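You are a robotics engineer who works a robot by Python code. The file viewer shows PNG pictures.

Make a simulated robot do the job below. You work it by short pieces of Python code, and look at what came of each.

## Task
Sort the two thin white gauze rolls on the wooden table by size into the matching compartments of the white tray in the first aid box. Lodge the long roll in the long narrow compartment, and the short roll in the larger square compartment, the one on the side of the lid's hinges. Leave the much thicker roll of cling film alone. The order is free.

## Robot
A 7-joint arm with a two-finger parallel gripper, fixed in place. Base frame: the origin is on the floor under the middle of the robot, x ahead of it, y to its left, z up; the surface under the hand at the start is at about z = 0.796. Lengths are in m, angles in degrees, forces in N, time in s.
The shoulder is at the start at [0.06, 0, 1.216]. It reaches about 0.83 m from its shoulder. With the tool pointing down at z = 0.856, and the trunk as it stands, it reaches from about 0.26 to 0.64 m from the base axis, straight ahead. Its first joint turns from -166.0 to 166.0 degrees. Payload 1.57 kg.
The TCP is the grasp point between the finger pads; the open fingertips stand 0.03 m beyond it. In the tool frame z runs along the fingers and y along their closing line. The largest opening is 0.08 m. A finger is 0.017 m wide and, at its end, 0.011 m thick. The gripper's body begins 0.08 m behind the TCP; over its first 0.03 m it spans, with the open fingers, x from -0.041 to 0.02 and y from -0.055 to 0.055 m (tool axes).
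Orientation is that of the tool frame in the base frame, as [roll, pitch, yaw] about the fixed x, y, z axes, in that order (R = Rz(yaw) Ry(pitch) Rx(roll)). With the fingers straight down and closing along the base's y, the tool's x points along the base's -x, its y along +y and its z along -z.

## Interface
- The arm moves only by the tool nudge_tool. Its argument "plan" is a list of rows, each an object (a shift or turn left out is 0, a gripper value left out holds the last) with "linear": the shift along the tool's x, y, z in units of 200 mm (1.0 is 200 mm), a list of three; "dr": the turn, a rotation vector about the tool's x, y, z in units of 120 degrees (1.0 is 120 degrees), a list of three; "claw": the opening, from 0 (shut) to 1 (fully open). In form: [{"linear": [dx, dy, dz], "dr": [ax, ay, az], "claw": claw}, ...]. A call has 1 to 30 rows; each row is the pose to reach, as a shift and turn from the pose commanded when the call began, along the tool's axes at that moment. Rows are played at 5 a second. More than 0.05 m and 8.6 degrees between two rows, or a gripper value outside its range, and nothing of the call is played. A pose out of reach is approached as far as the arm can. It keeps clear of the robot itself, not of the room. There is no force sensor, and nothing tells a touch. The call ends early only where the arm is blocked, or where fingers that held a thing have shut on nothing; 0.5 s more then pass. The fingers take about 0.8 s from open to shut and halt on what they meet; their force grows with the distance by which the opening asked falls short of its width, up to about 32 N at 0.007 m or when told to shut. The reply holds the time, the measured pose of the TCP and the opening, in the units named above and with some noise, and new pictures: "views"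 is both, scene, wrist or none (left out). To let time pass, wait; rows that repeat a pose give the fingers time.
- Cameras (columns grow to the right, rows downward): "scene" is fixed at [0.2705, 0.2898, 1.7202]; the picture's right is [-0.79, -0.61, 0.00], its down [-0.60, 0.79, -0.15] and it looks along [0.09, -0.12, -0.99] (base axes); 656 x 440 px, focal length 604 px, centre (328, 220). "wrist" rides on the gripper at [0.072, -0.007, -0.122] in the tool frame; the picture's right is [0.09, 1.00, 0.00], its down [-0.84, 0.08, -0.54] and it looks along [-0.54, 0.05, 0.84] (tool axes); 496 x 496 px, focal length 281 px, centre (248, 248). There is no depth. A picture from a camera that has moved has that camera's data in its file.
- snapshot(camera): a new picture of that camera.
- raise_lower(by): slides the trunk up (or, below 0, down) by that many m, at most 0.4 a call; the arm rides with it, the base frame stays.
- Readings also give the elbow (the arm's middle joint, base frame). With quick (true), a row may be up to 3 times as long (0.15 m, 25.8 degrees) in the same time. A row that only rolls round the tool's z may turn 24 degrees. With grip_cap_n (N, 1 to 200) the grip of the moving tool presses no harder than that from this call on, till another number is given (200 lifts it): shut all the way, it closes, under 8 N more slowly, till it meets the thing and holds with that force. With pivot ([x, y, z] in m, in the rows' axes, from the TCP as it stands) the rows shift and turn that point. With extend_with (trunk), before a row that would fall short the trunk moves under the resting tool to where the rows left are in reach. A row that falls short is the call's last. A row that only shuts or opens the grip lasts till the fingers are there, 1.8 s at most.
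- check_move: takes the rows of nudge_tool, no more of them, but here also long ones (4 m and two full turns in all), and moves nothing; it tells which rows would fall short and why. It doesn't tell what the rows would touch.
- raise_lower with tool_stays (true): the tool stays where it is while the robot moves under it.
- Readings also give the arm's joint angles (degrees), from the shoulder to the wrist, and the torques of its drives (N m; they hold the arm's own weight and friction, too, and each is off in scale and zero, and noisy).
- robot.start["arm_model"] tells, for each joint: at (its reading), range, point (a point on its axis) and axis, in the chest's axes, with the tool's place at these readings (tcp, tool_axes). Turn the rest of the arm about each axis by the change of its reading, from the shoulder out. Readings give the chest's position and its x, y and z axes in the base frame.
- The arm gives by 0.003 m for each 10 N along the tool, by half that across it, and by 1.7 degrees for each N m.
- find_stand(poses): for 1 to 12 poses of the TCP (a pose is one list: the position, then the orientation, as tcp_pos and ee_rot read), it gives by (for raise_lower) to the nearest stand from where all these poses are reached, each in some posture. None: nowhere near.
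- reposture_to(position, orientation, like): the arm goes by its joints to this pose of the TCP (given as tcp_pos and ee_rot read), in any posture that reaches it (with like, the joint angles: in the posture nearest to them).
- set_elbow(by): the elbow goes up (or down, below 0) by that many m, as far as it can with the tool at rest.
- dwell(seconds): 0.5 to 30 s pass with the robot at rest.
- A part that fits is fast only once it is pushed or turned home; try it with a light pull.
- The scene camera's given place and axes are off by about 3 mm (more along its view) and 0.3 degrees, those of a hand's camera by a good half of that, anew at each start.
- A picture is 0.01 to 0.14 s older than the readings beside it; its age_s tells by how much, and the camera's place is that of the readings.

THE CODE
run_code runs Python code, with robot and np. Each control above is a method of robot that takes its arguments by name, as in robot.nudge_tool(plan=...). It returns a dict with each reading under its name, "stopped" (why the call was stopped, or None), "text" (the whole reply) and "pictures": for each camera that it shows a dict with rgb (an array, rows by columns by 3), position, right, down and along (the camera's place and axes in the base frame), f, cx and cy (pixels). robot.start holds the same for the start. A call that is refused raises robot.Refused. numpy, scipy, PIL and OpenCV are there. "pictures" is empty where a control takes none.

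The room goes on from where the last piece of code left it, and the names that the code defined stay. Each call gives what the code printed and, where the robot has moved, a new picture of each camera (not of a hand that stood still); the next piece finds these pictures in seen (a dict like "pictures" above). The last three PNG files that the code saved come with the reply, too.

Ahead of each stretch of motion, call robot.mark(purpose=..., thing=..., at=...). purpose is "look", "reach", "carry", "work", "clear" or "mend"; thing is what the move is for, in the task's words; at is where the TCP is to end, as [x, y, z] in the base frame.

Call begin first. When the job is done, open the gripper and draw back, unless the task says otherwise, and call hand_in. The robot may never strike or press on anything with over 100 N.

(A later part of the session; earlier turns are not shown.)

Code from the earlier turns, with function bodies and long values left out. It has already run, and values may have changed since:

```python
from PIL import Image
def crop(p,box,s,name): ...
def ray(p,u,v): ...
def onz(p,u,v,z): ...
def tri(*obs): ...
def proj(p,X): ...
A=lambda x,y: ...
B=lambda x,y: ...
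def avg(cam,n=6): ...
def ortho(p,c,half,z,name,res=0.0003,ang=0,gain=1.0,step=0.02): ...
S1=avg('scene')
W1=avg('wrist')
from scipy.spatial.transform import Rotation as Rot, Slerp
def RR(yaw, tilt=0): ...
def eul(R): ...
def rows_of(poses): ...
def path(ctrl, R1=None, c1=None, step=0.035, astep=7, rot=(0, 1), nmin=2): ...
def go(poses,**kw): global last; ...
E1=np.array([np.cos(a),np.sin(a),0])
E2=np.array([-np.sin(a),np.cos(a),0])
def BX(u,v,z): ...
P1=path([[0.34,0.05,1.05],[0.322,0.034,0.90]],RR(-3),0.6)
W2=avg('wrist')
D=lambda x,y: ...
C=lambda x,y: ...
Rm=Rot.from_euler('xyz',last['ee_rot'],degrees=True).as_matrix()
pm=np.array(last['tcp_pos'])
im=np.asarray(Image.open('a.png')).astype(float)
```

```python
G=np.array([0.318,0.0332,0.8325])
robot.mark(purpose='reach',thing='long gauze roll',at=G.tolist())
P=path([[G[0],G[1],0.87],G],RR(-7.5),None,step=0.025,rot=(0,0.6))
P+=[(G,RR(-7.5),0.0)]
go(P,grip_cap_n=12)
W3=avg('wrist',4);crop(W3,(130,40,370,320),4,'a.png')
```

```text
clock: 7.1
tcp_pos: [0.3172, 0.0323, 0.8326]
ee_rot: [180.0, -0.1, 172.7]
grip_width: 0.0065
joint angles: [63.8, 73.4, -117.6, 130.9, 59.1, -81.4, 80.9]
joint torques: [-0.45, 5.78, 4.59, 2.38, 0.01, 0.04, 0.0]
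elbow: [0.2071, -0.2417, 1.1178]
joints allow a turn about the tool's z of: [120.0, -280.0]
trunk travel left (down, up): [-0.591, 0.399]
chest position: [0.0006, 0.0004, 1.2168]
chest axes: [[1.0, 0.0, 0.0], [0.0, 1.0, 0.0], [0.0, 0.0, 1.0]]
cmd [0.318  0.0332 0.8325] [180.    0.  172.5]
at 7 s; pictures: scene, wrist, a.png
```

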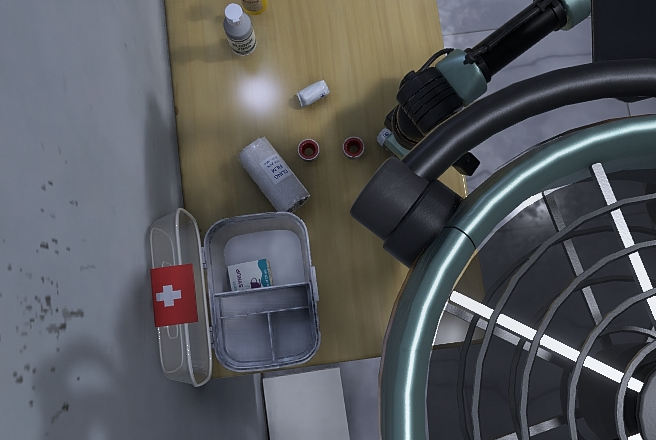

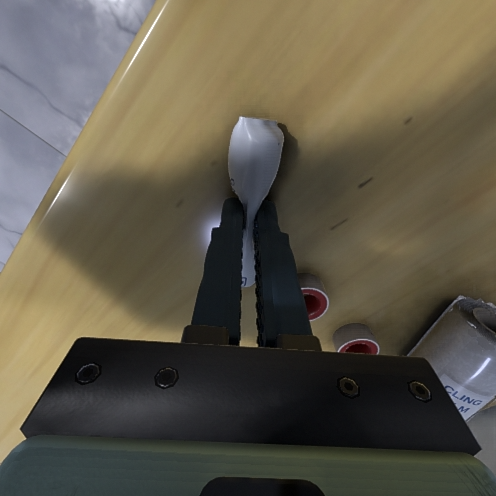

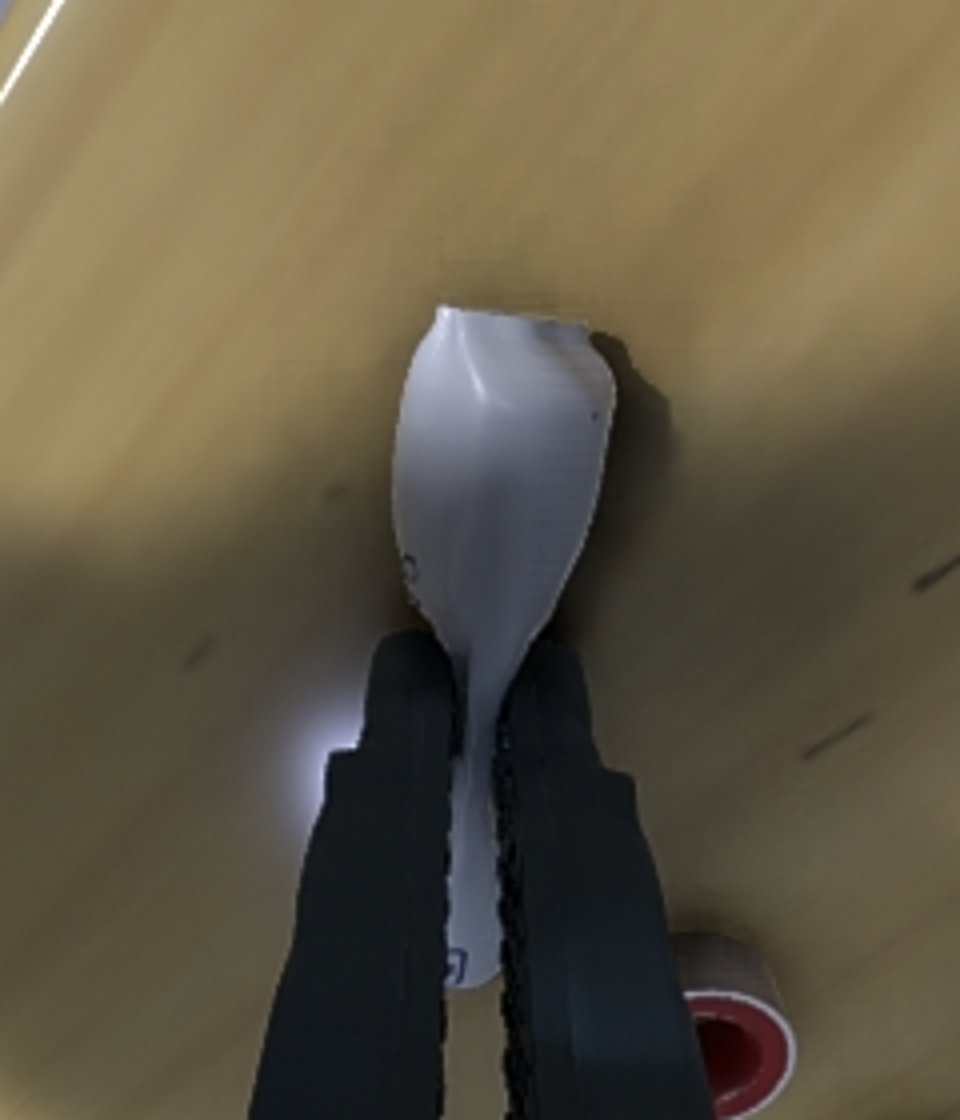

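```python
T=BX(-7.5,-31.5,0.924)
robot.mark(purpose='carry',thing='long gauze roll',at=T.round(4).tolist())
P=[(G+[0,0,dz],RR(-7.5),0.175) for dz in (0.002,0.008,0.02,0.036,0.05)]
go(P)
W4=avg('wrist',4);crop(W4,(130,40,370,320),4,'a.png')
P2=path([[0.318,0.04,1.0],BX(-7.5,-60,1.03),BX(-7.5,-31.5,0.96)],RR(44.8),None,step=0.042,rot=(0.1,0.9))
print(len(P2),robot.check_move(plan=rows_of(P2))['text']);print(np.array([p[0] for p in P2]).round(3))
```

```text
clock: 8.7
tcp_pos: [0.3174, 0.0335, 0.8835]
ee_rot: [180.0, 0.0, 172.7]
grip_width: 0.0141
joint angles: [63.7, 77.5, -109.5, 135.9, 67.2, -85.8, 82.5]
joint torques: [-0.69, 5.57, 4.59, 1.59, -0.01, -0.06, 0.06]
elbow: [0.2152, -0.247, 1.1391]
joints allow a turn about the tool's z of: [100.0, -260.0]
trunk travel left (down, up): [-0.591, 0.399]
chest position: [0.0006, 0.0004, 1.2162]
chest axes: [[1.0, 0.0, 0.0], [0.0, 1.0, 0.0], [0.0, 0.0, 1.0]]
cmd [0.318  0.0332 0.8825] [180.    0.  172.5]
13 every row is in reach
[[0.318 0.035 0.896]
 [0.319 0.043 0.916]
 [0.322 0.059 0.937]
 [0.326 0.083 0.956]
 [0.331 0.113 0.972]
 [0.336 0.147 0.984]
 [0.341 0.183 0.993]
 [0.345 0.219 0.997]
 [0.349 0.253 0.997]
 [0.351 0.284 0.993]
 [0.352 0.309 0.984]
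 [0.35  0.326 0.972]
 [0.347 0.332 0.96 ]]
at 9 s; pictures: scene, wrist, a.png
```

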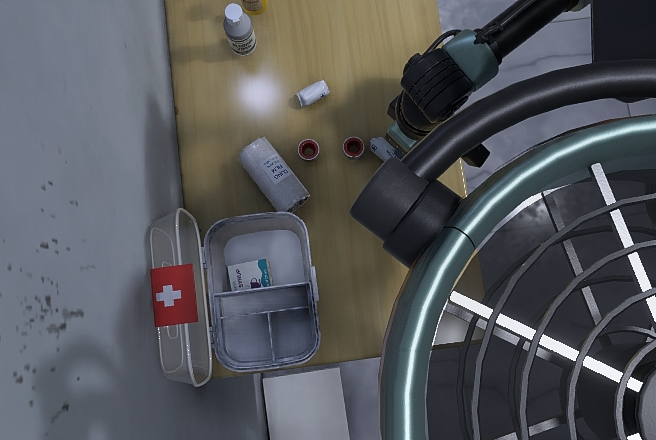

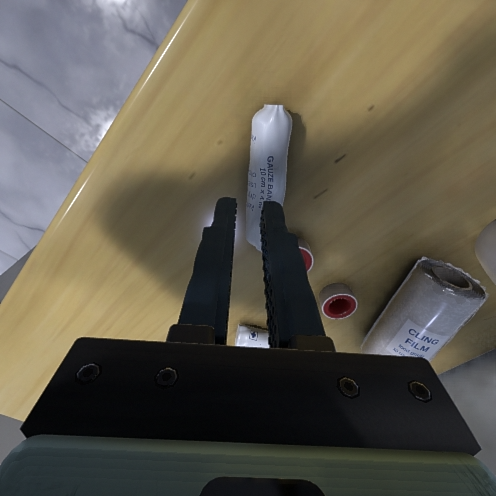

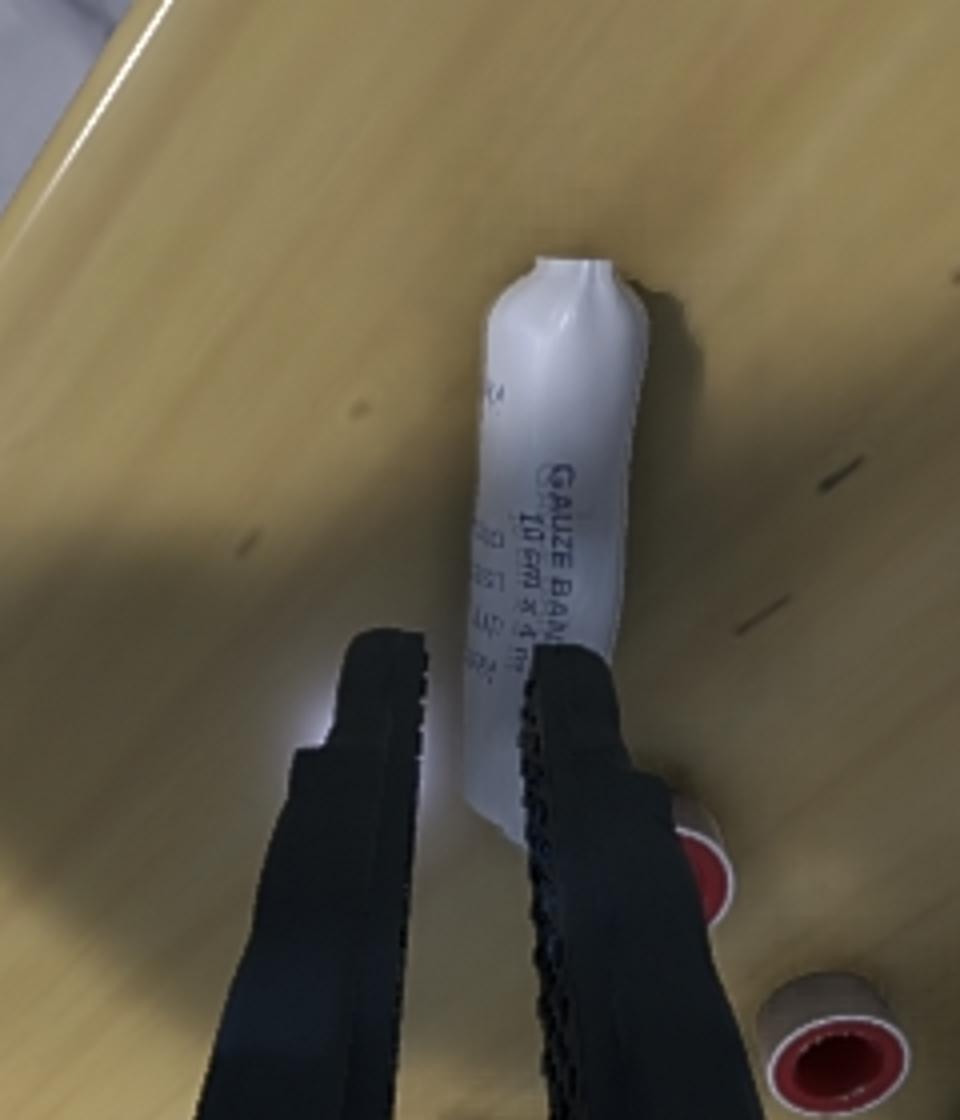

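```python
ortho(W4,(0.320,0.045),0.07,0.808,'a.png',res=0.00014,step=0.01,ang=-5,gain=1.3)
ortho(W3,(0.318,0.0347),0.07,0.808,'b.png',res=0.00014,step=0.01,ang=-7.5,gain=1.8)
S4=avg('scene',4);crop(S4,(330,100,450,190),8,'c.png')
```

```text
at 9 s; pictures: a.png, b.png, c.png
```

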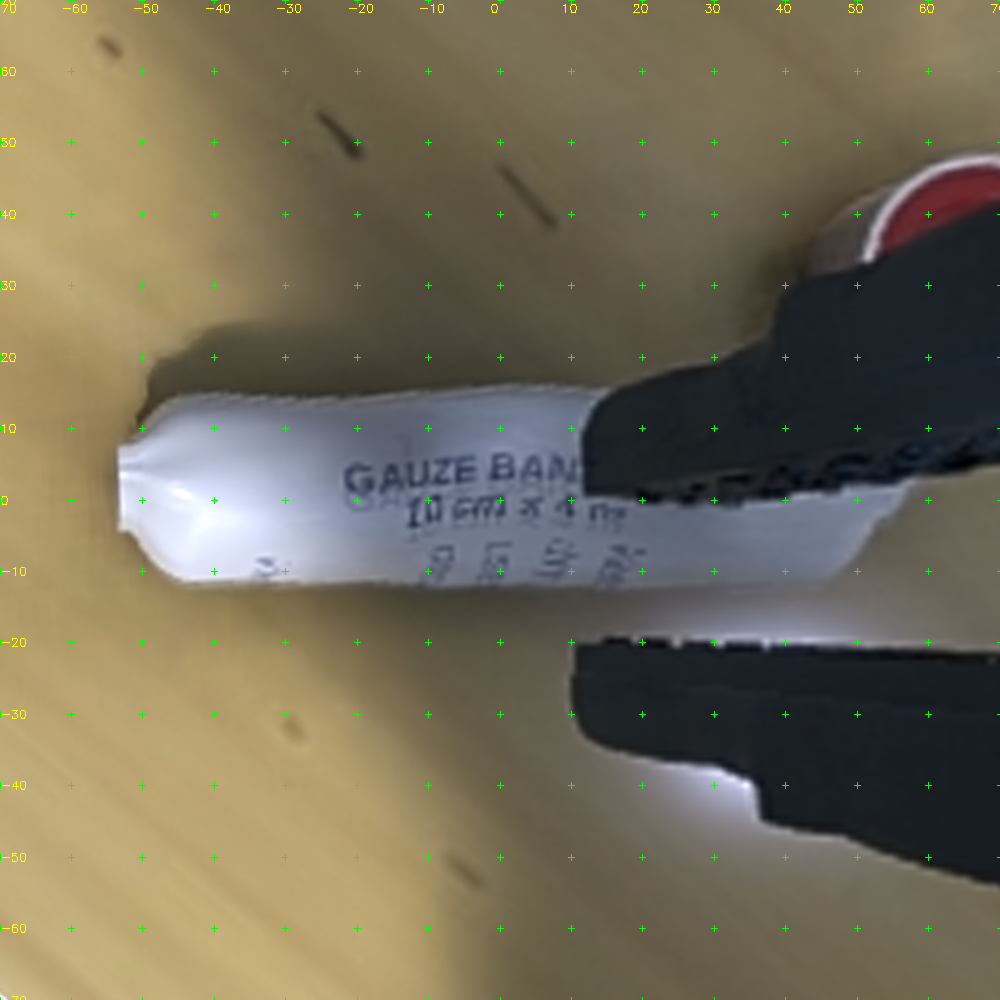

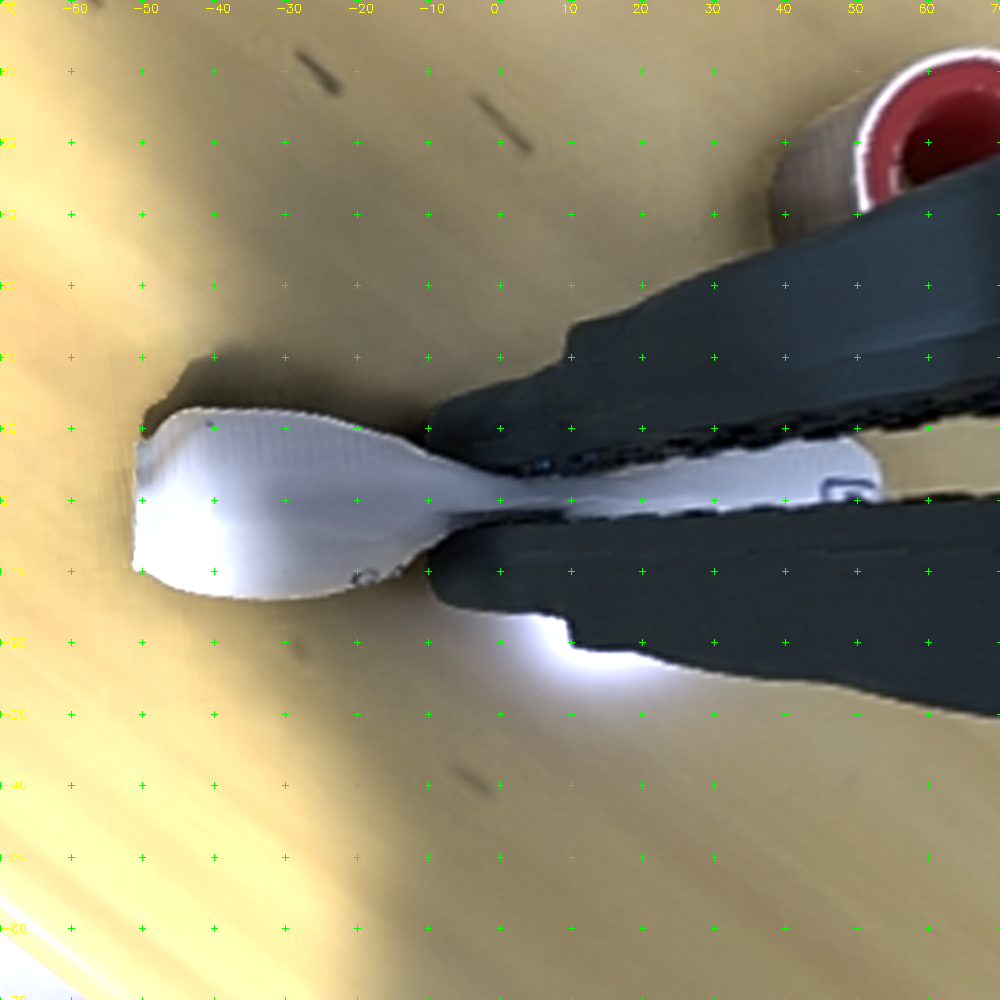

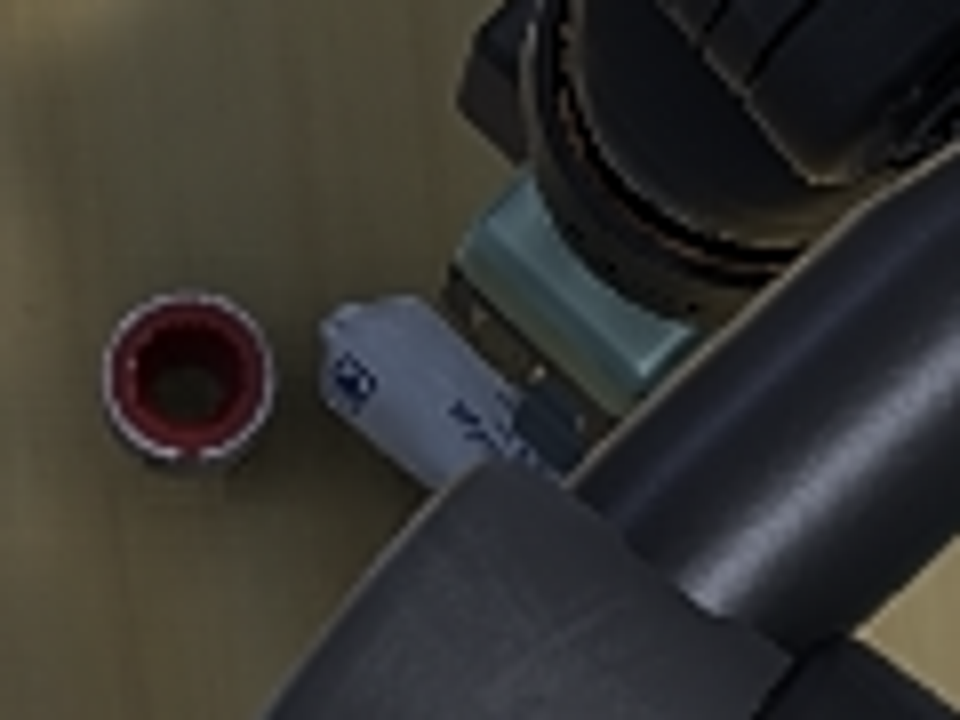

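```python
G=np.array([0.3195,0.046,0.8285]);Rg=RR(-4.6)
robot.mark(purpose='mend',thing='long gauze roll',at=G.tolist())
P=[([0.3185,0.038,0.881],RR(-6.5),0.58),([0.319,0.043,0.876],RR(-5.5),0.58),([0.3195,0.046,0.867],Rg,0.58),(G+[0,0,0.024],Rg,0.58),(G+[0,0,0.009],Rg,0.58),(G,Rg,0.58),(G,Rg,0.0)]
go(P,grip_cap_n=7)
W5=avg('wrist',4);crop(W5,(130,40,370,320),4,'a.png')
ortho(W5,(0.320,0.045),0.07,0.808,'b.png',res=0.00014,step=0.01,ang=-5,gain=1.6)
```

```text
clock: 13.3
tcp_pos: [0.321, 0.0478, 0.8297]
ee_rot: [-180.0, 0.0, 175.4]
grip_width: 0.0088
joint angles: [60.4, 72.7, -117.1, 129.6, 59.2, -81.7, 80.2]
joint torques: [-0.31, 6.01, 4.68, 2.49, -0.02, 0.03, 0.04]
elbow: [0.2234, -0.2348, 1.1119]
joints allow a turn about the tool's z of: [120.0, -280.0]
trunk travel left (down, up): [-0.591, 0.399]
chest position: [0.0006, 0.0004, 1.2162]
chest axes: [[1.0, 0.0, 0.0], [0.0, 1.0, 0.0], [0.0, 0.0, 1.0]]
cmd [0.3195 0.046  0.8285] [-180.     0.   175.4]
at 13 s; pictures: scene, wrist, a.png, b.png
```

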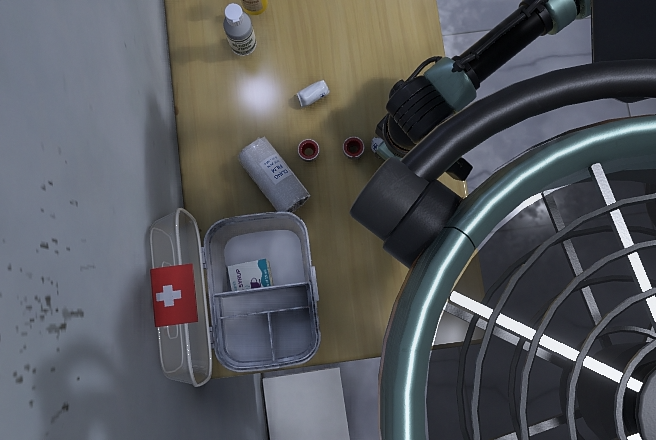

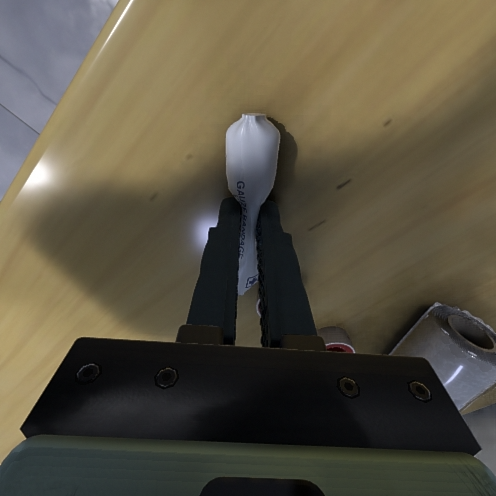

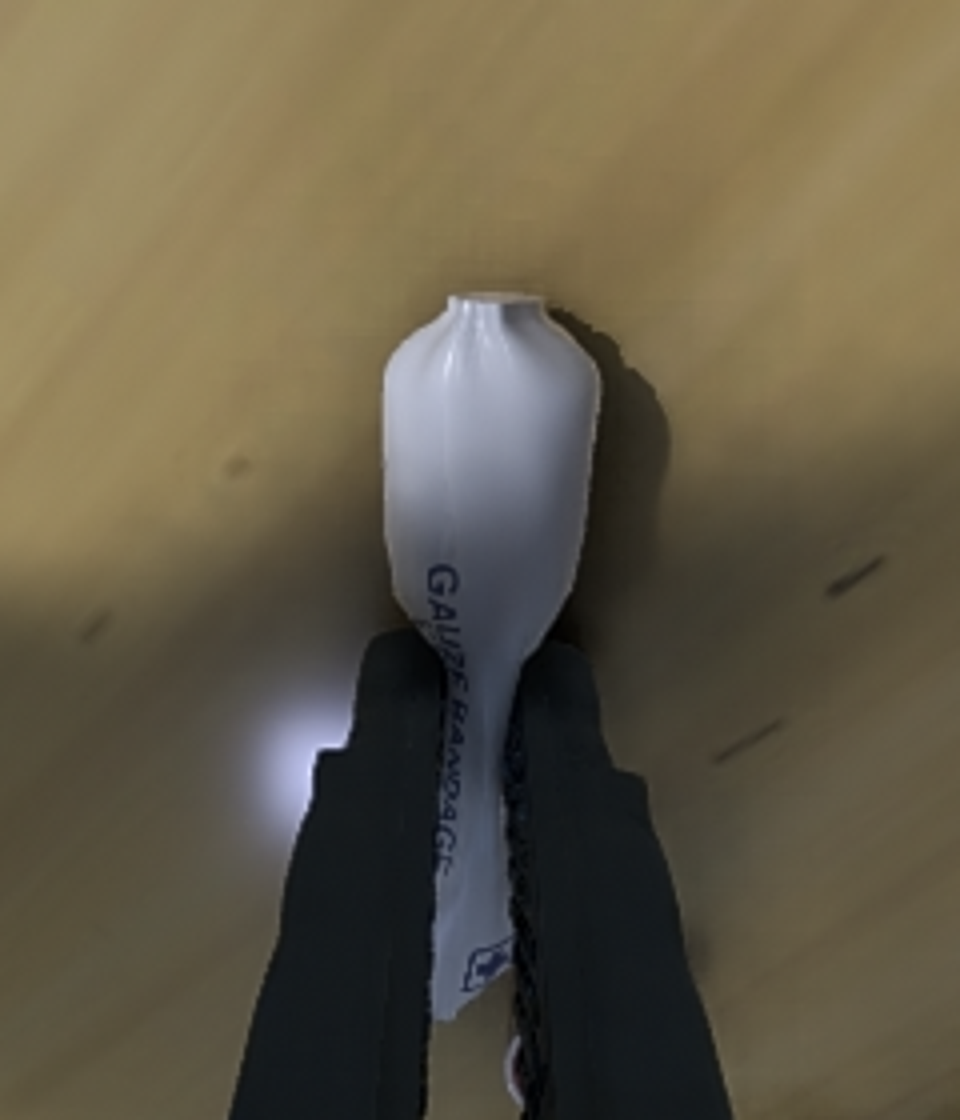

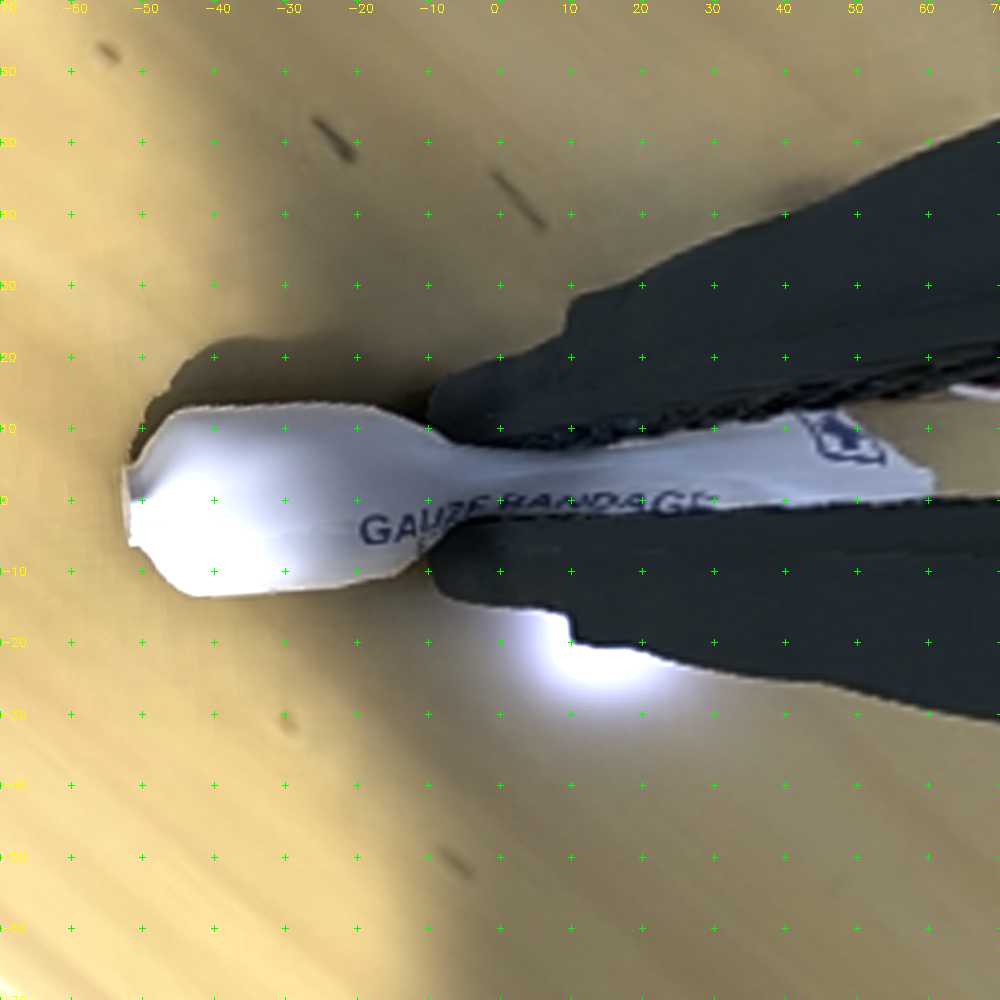

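```python
robot.mark(purpose='carry',thing='long gauze roll',at=T.round(4).tolist())
P=[(G+[0,dy,dz],Rg,None) for dy,dz in ((0,0.004),(0,0.014),(0,0.03),(0.001,0.048),(0.003,0.062))]
go(P)
W6=avg('wrist',4);crop(W6,(130,40,370,320),4,'a.png')
P2=path([[0.319,0.06,1.0],BX(-7.5,-60,1.03),BX(-7.5,-31.5,0.955)],RR(44.8),None,step=0.036,rot=(0.1,0.9))
print(len(P2),robot.check_move(plan=rows_of(P2))['text'])
```

```text
clock: 15.0
tcp_pos: [0.319, 0.0487, 0.8915]
ee_rot: [-180.0, 0.1, 175.4]
grip_width: 0.0056
joint angles: [60.3, 77.4, -107.5, 135.9, 68.6, -87.2, 82.6]
joint torques: [-0.54, 5.92, 4.85, 1.94, -0.08, 0.04, 0.07]
elbow: [0.2272, -0.2385, 1.141]
joints allow a turn about the tool's z of: [100.0, -260.0]
trunk travel left (down, up): [-0.591, 0.399]
chest position: [0.0006, 0.0004, 1.2165]
chest axes: [[1.0, 0.0, 0.0], [0.0, 1.0, 0.0], [0.0, 0.0, 1.0]]
cmd [0.3195 0.049  0.8905] [-180.     0.   175.4]
13 every row is in reach
at 15 s; pictures: scene, wrist, a.png
```

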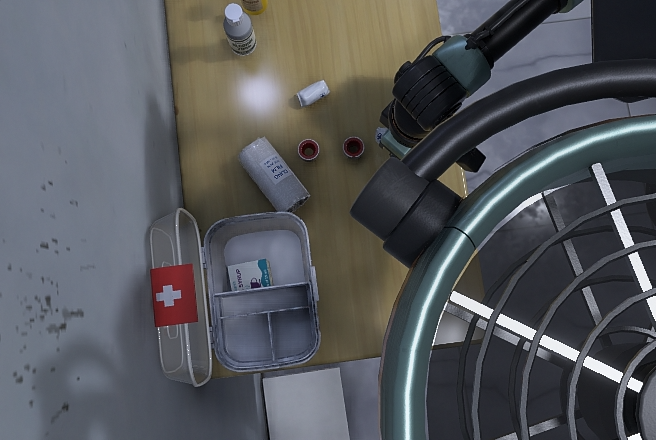

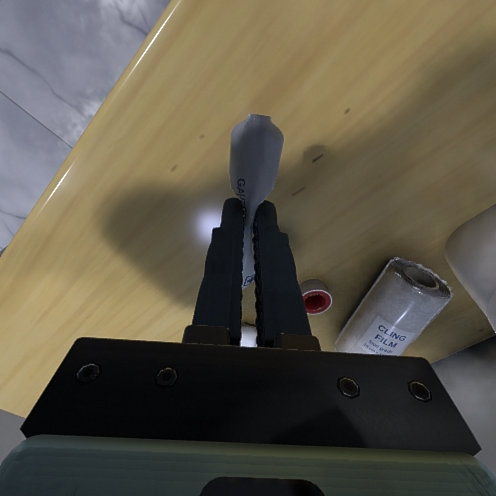

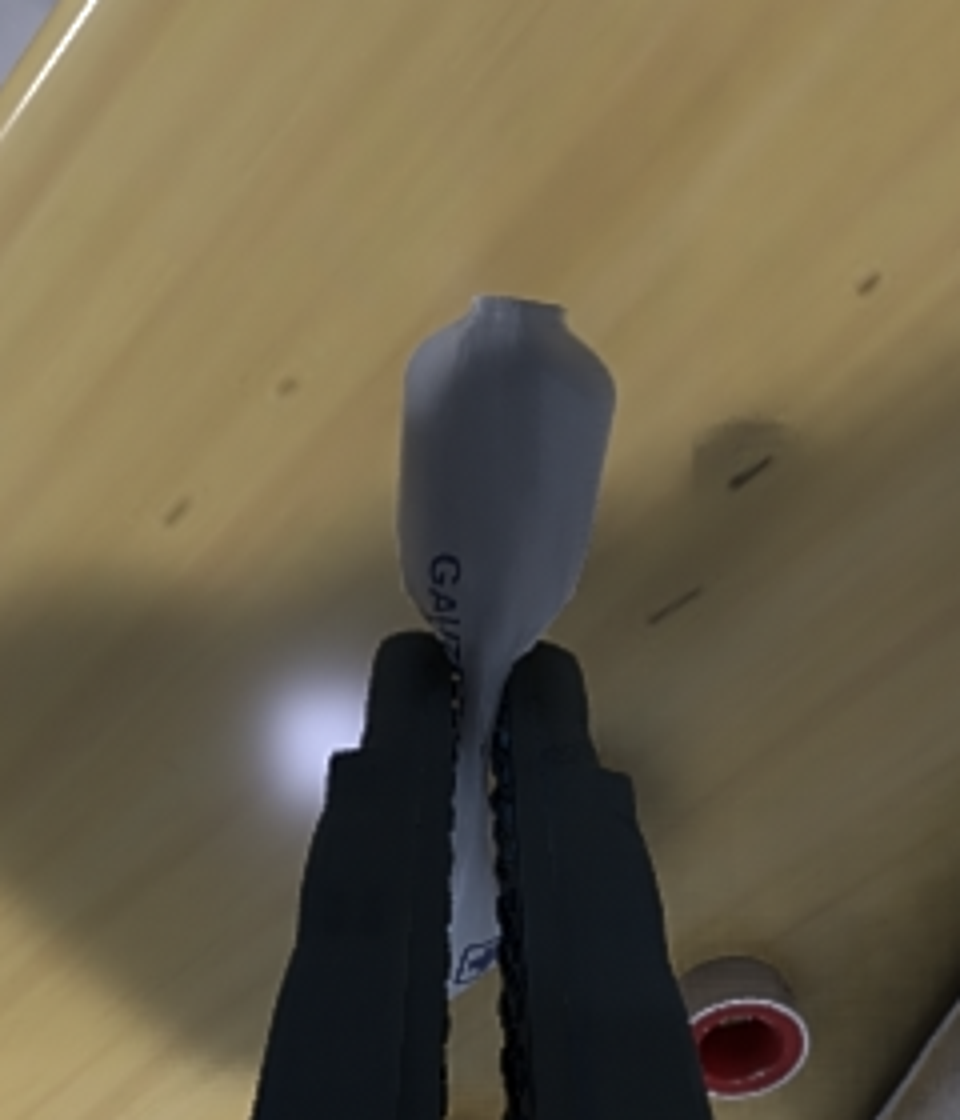

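```python
go(P2)
W7=avg('wrist',6);S7=avg('scene',4);crop(W7,(60,20,440,360),3,'a.png')
ortho(W7,(0.33,0.36),0.09,0.892,'b.png',res=0.00018,ang=44.8,gain=1.3,step=0.01)
```

```text
clock: 18.2
tcp_pos: [0.346, 0.3326, 0.9549]
ee_rot: [-179.9, 0.0, -135.3]
grip_width: 0.0056
joint angles: [-0.3, 82.8, -90.1, 97.6, 82.7, -90.9, 53.1]
joint torques: [0.02, 8.83, 6.23, 0.64, -0.09, 0.08, 0.09]
elbow: [0.3552, 0.0323, 1.1772]
joints allow a turn about the tool's z of: [120.0, -220.0]
trunk travel left (down, up): [-0.591, 0.399]
chest position: [0.0001, 0.0002, 1.2173]
chest axes: [[1.0, 0.0, 0.0], [0.0, 1.0, -0.0001], [0.0, 0.0001, 1.0]]
cmd [0.3469 0.3324 0.955 ] [-180.     0.  -135.2]
at 18 s; pictures: scene, wrist, a.png, b.png
```

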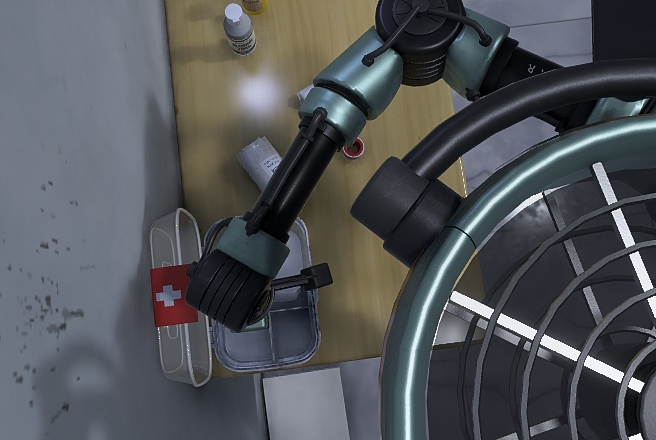

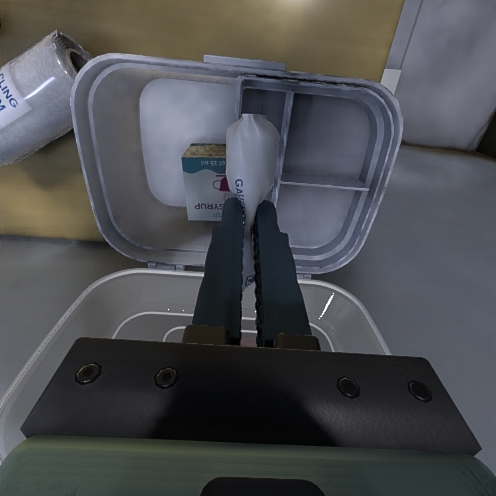

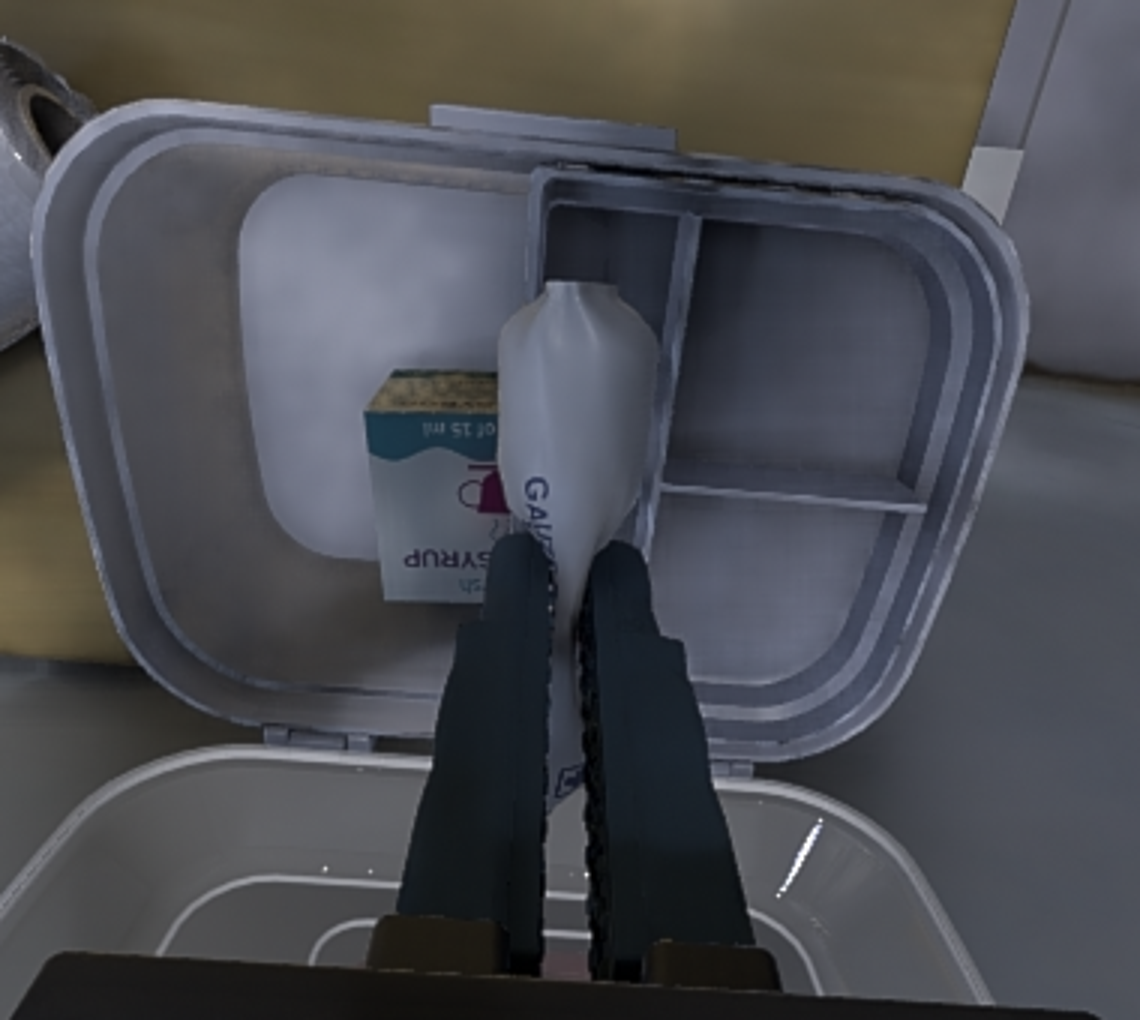

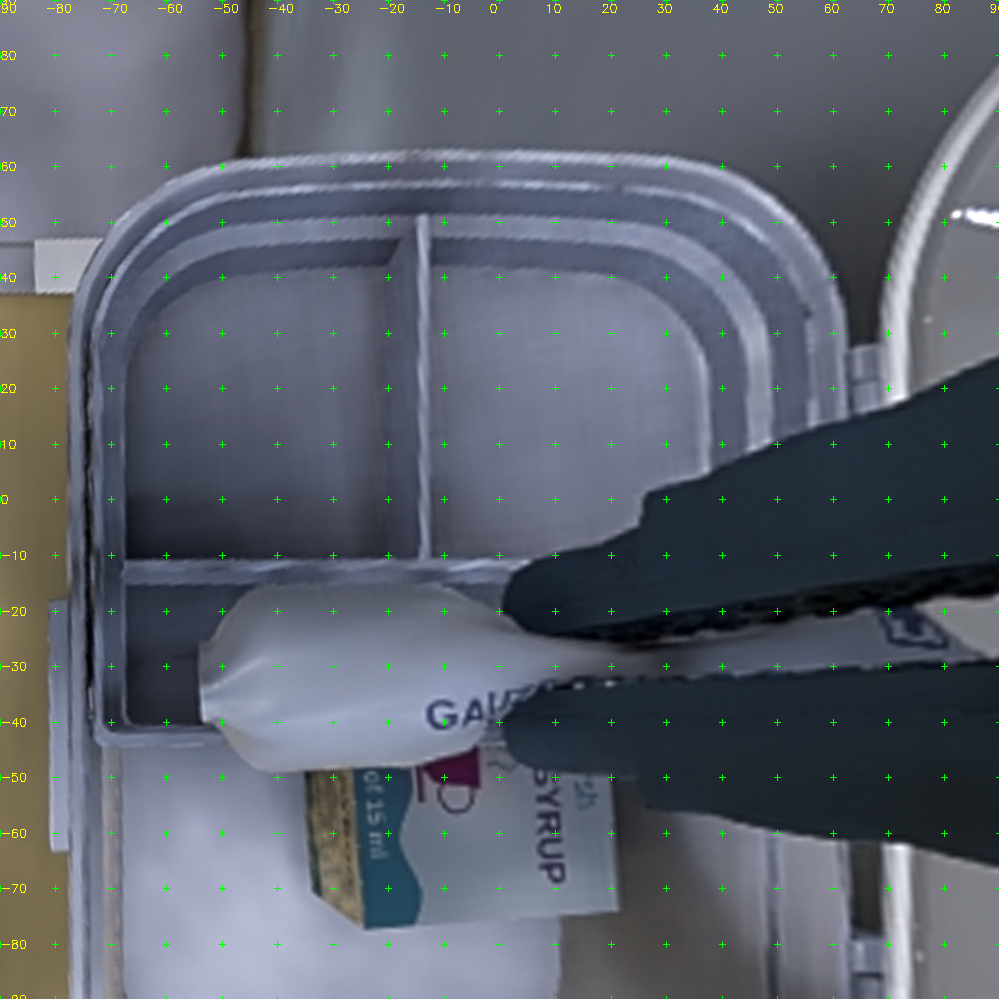

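```python
c=BX(0,-45,0)[:2]
ortho(S1,c,0.12,0.887,'a.png',res=0.00022,ang=44.8,gain=1.7,step=0.01)
ortho(W7,c,0.12,0.887,'b.png',res=0.00022,ang=44.8,gain=1.5,step=0.01)
ortho(W1,c,0.12,0.887,'c.png',res=0.00022,ang=44.8,gain=1.4,step=0.01)
```

```text
at 18 s; pictures: a.png, b.png, c.png
```

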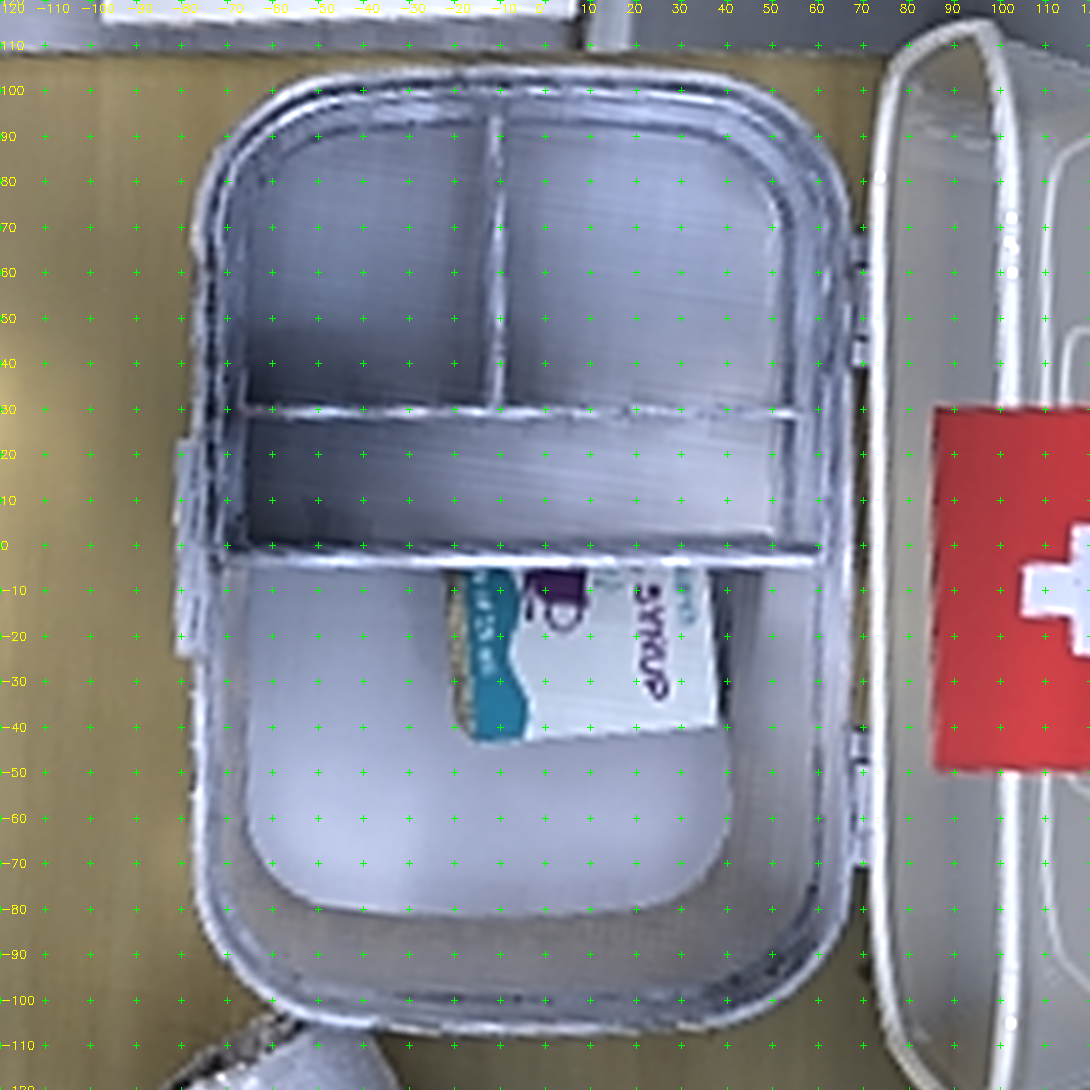

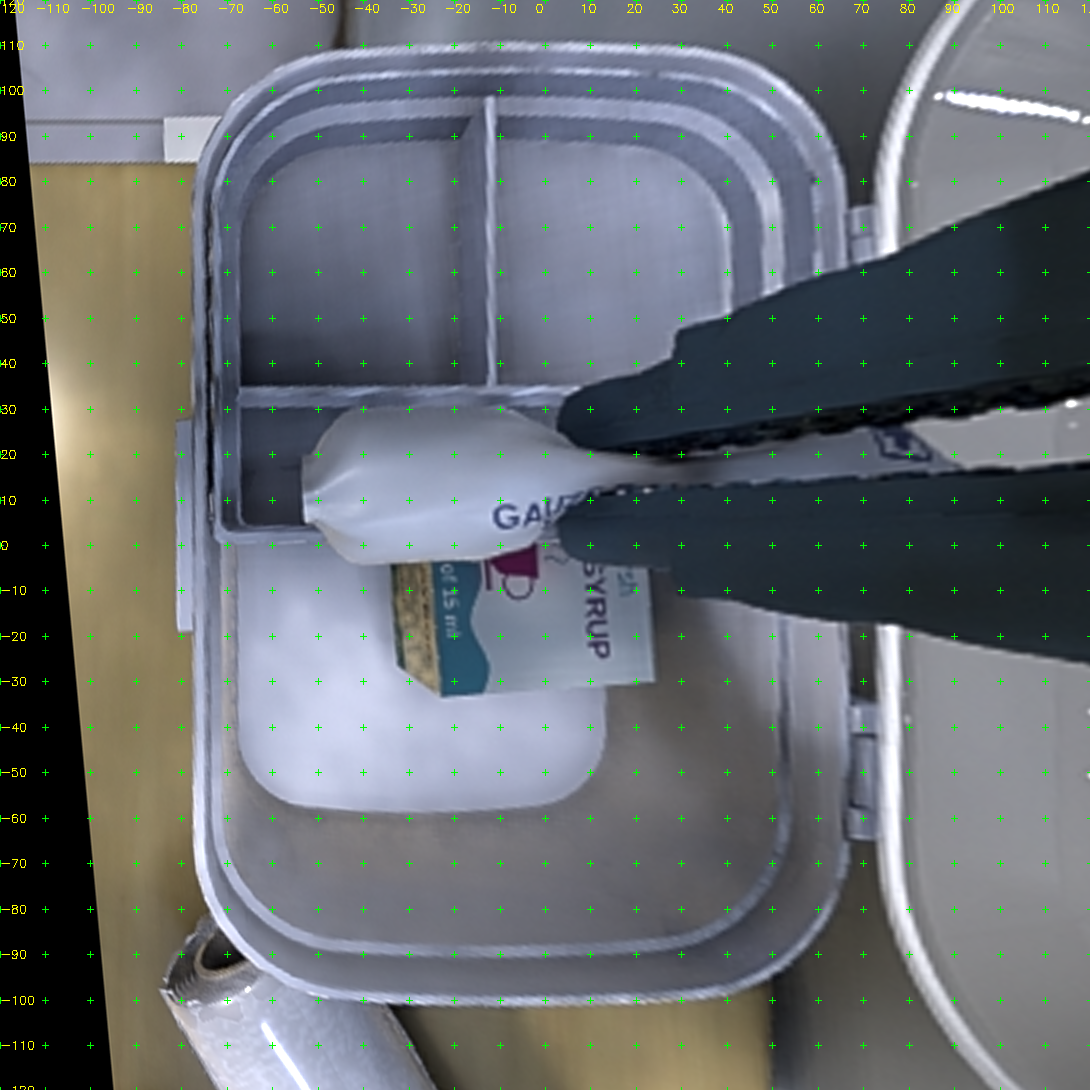

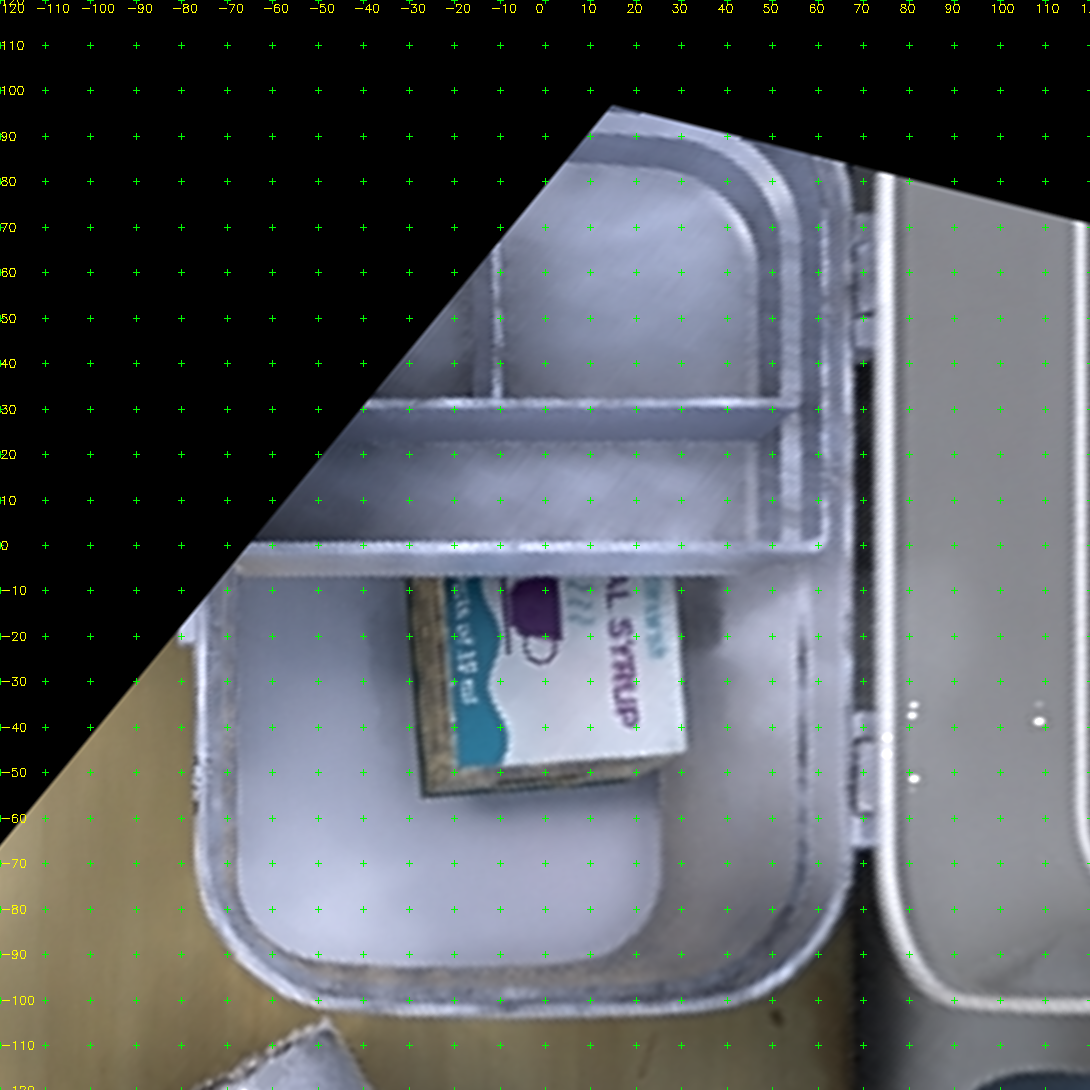

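```python
ortho(W7,BX(0,-30,0)[:2],0.07,0.9335,'a.png',res=0.00014,ang=44.8,gain=1.6,step=0.01)
def inbox(p): d=np.array(p)-[0.33,0.36,0];return (round(d@E1*1000,1),round(d@E2*1000,1),round(p[2],4))
print(inbox(last['tcp_pos']),inbox(W7['position']))
```

```text
(np.float64(-8.0), np.float64(-30.7), 0.9549) (np.float64(-77.9), np.float64(-38.3), np.float64(1.0776))
at 18 s; pictures: a.png
```

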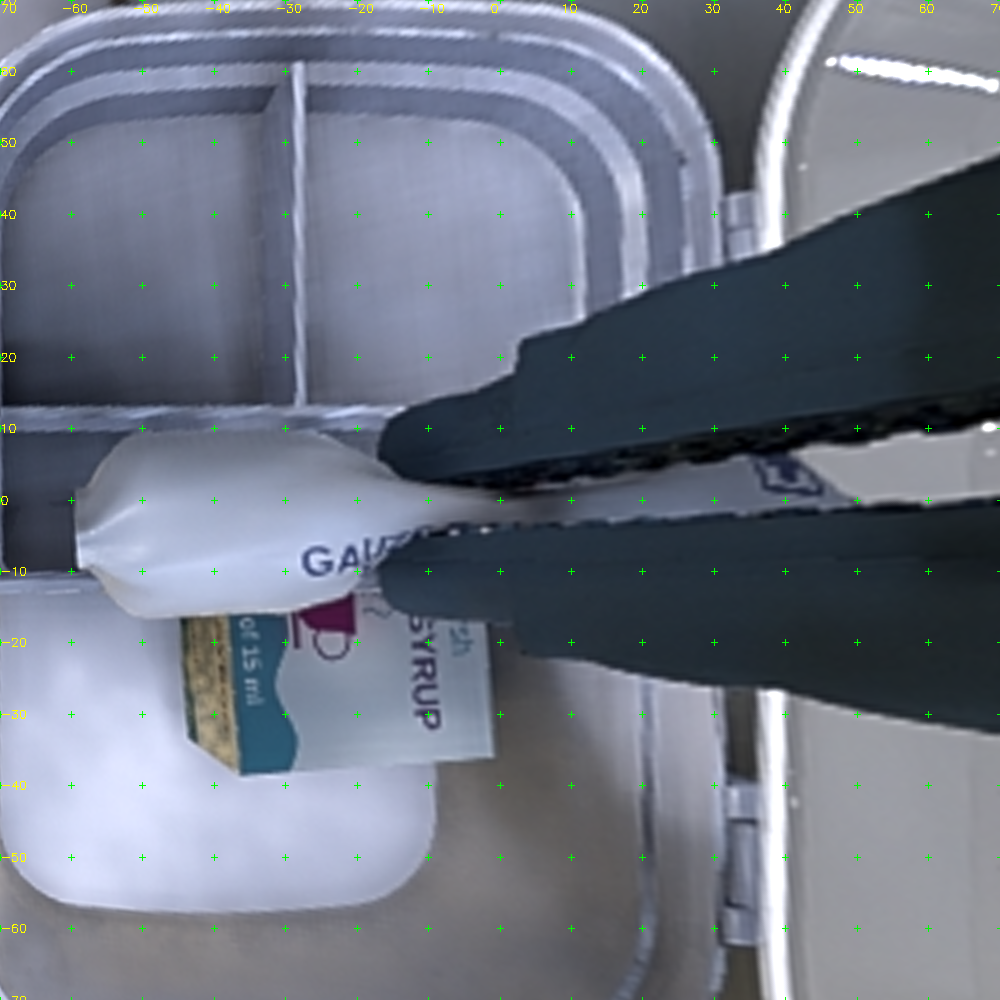

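```python
T=BX(-6.3,-26.0,0.917)
robot.mark(purpose='carry',thing='long gauze roll',at=T.round(4).tolist())
P=path([BX(-6.3,-26.0,0.94),T],RR(44.4),None,step=0.013)
go(P)
W8=avg('wrist',6);crop(W8,(60,20,440,360),3,'a.png')
print(inbox(last['tcp_pos']),inbox(W8['position']))
ortho(W8,BX(0,-30,0)[:2],0.08,0.885,'b.png',res=0.00016,ang=44.8,gain=1.6,step=0.01)
ortho(W8,BX(0,-30,0)[:2],0.08,0.8955,'c.png',res=0.00016,ang=44.8,gain=1.6,step=0.01)
```

```text
clock: 19.6
tcp_pos: [0.3438, 0.3377, 0.9168]
ee_rot: [-179.9, 0.1, -135.4]
grip_width: 0.0056
joint angles: [-1.3, 79.1, -93.2, 95.8, 78.7, -88.0, 52.9]
joint torques: [-0.3, 8.86, 5.95, 0.92, -0.13, 0.07, 0.07]
elbow: [0.3524, 0.0372, 1.158]
joints allow a turn about the tool's z of: [120.0, -220.0]
trunk travel left (down, up): [-0.591, 0.399]
chest position: [0.0001, 0.0001, 1.2173]
chest axes: [[1.0, 0.0, 0.0], [0.0, 1.0, 0.0], [0.0, 0.0, 1.0]]
cmd [0.3439 0.3371 0.917 ] [-180.     0.  -135.6]
(np.float64(-5.9), np.float64(-25.5), 0.9168) (np.float64(-76.7), np.float64(-31.9), np.float64(1.0389))
at 20 s; pictures: scene, wrist, a.png, b.png, c.png
```

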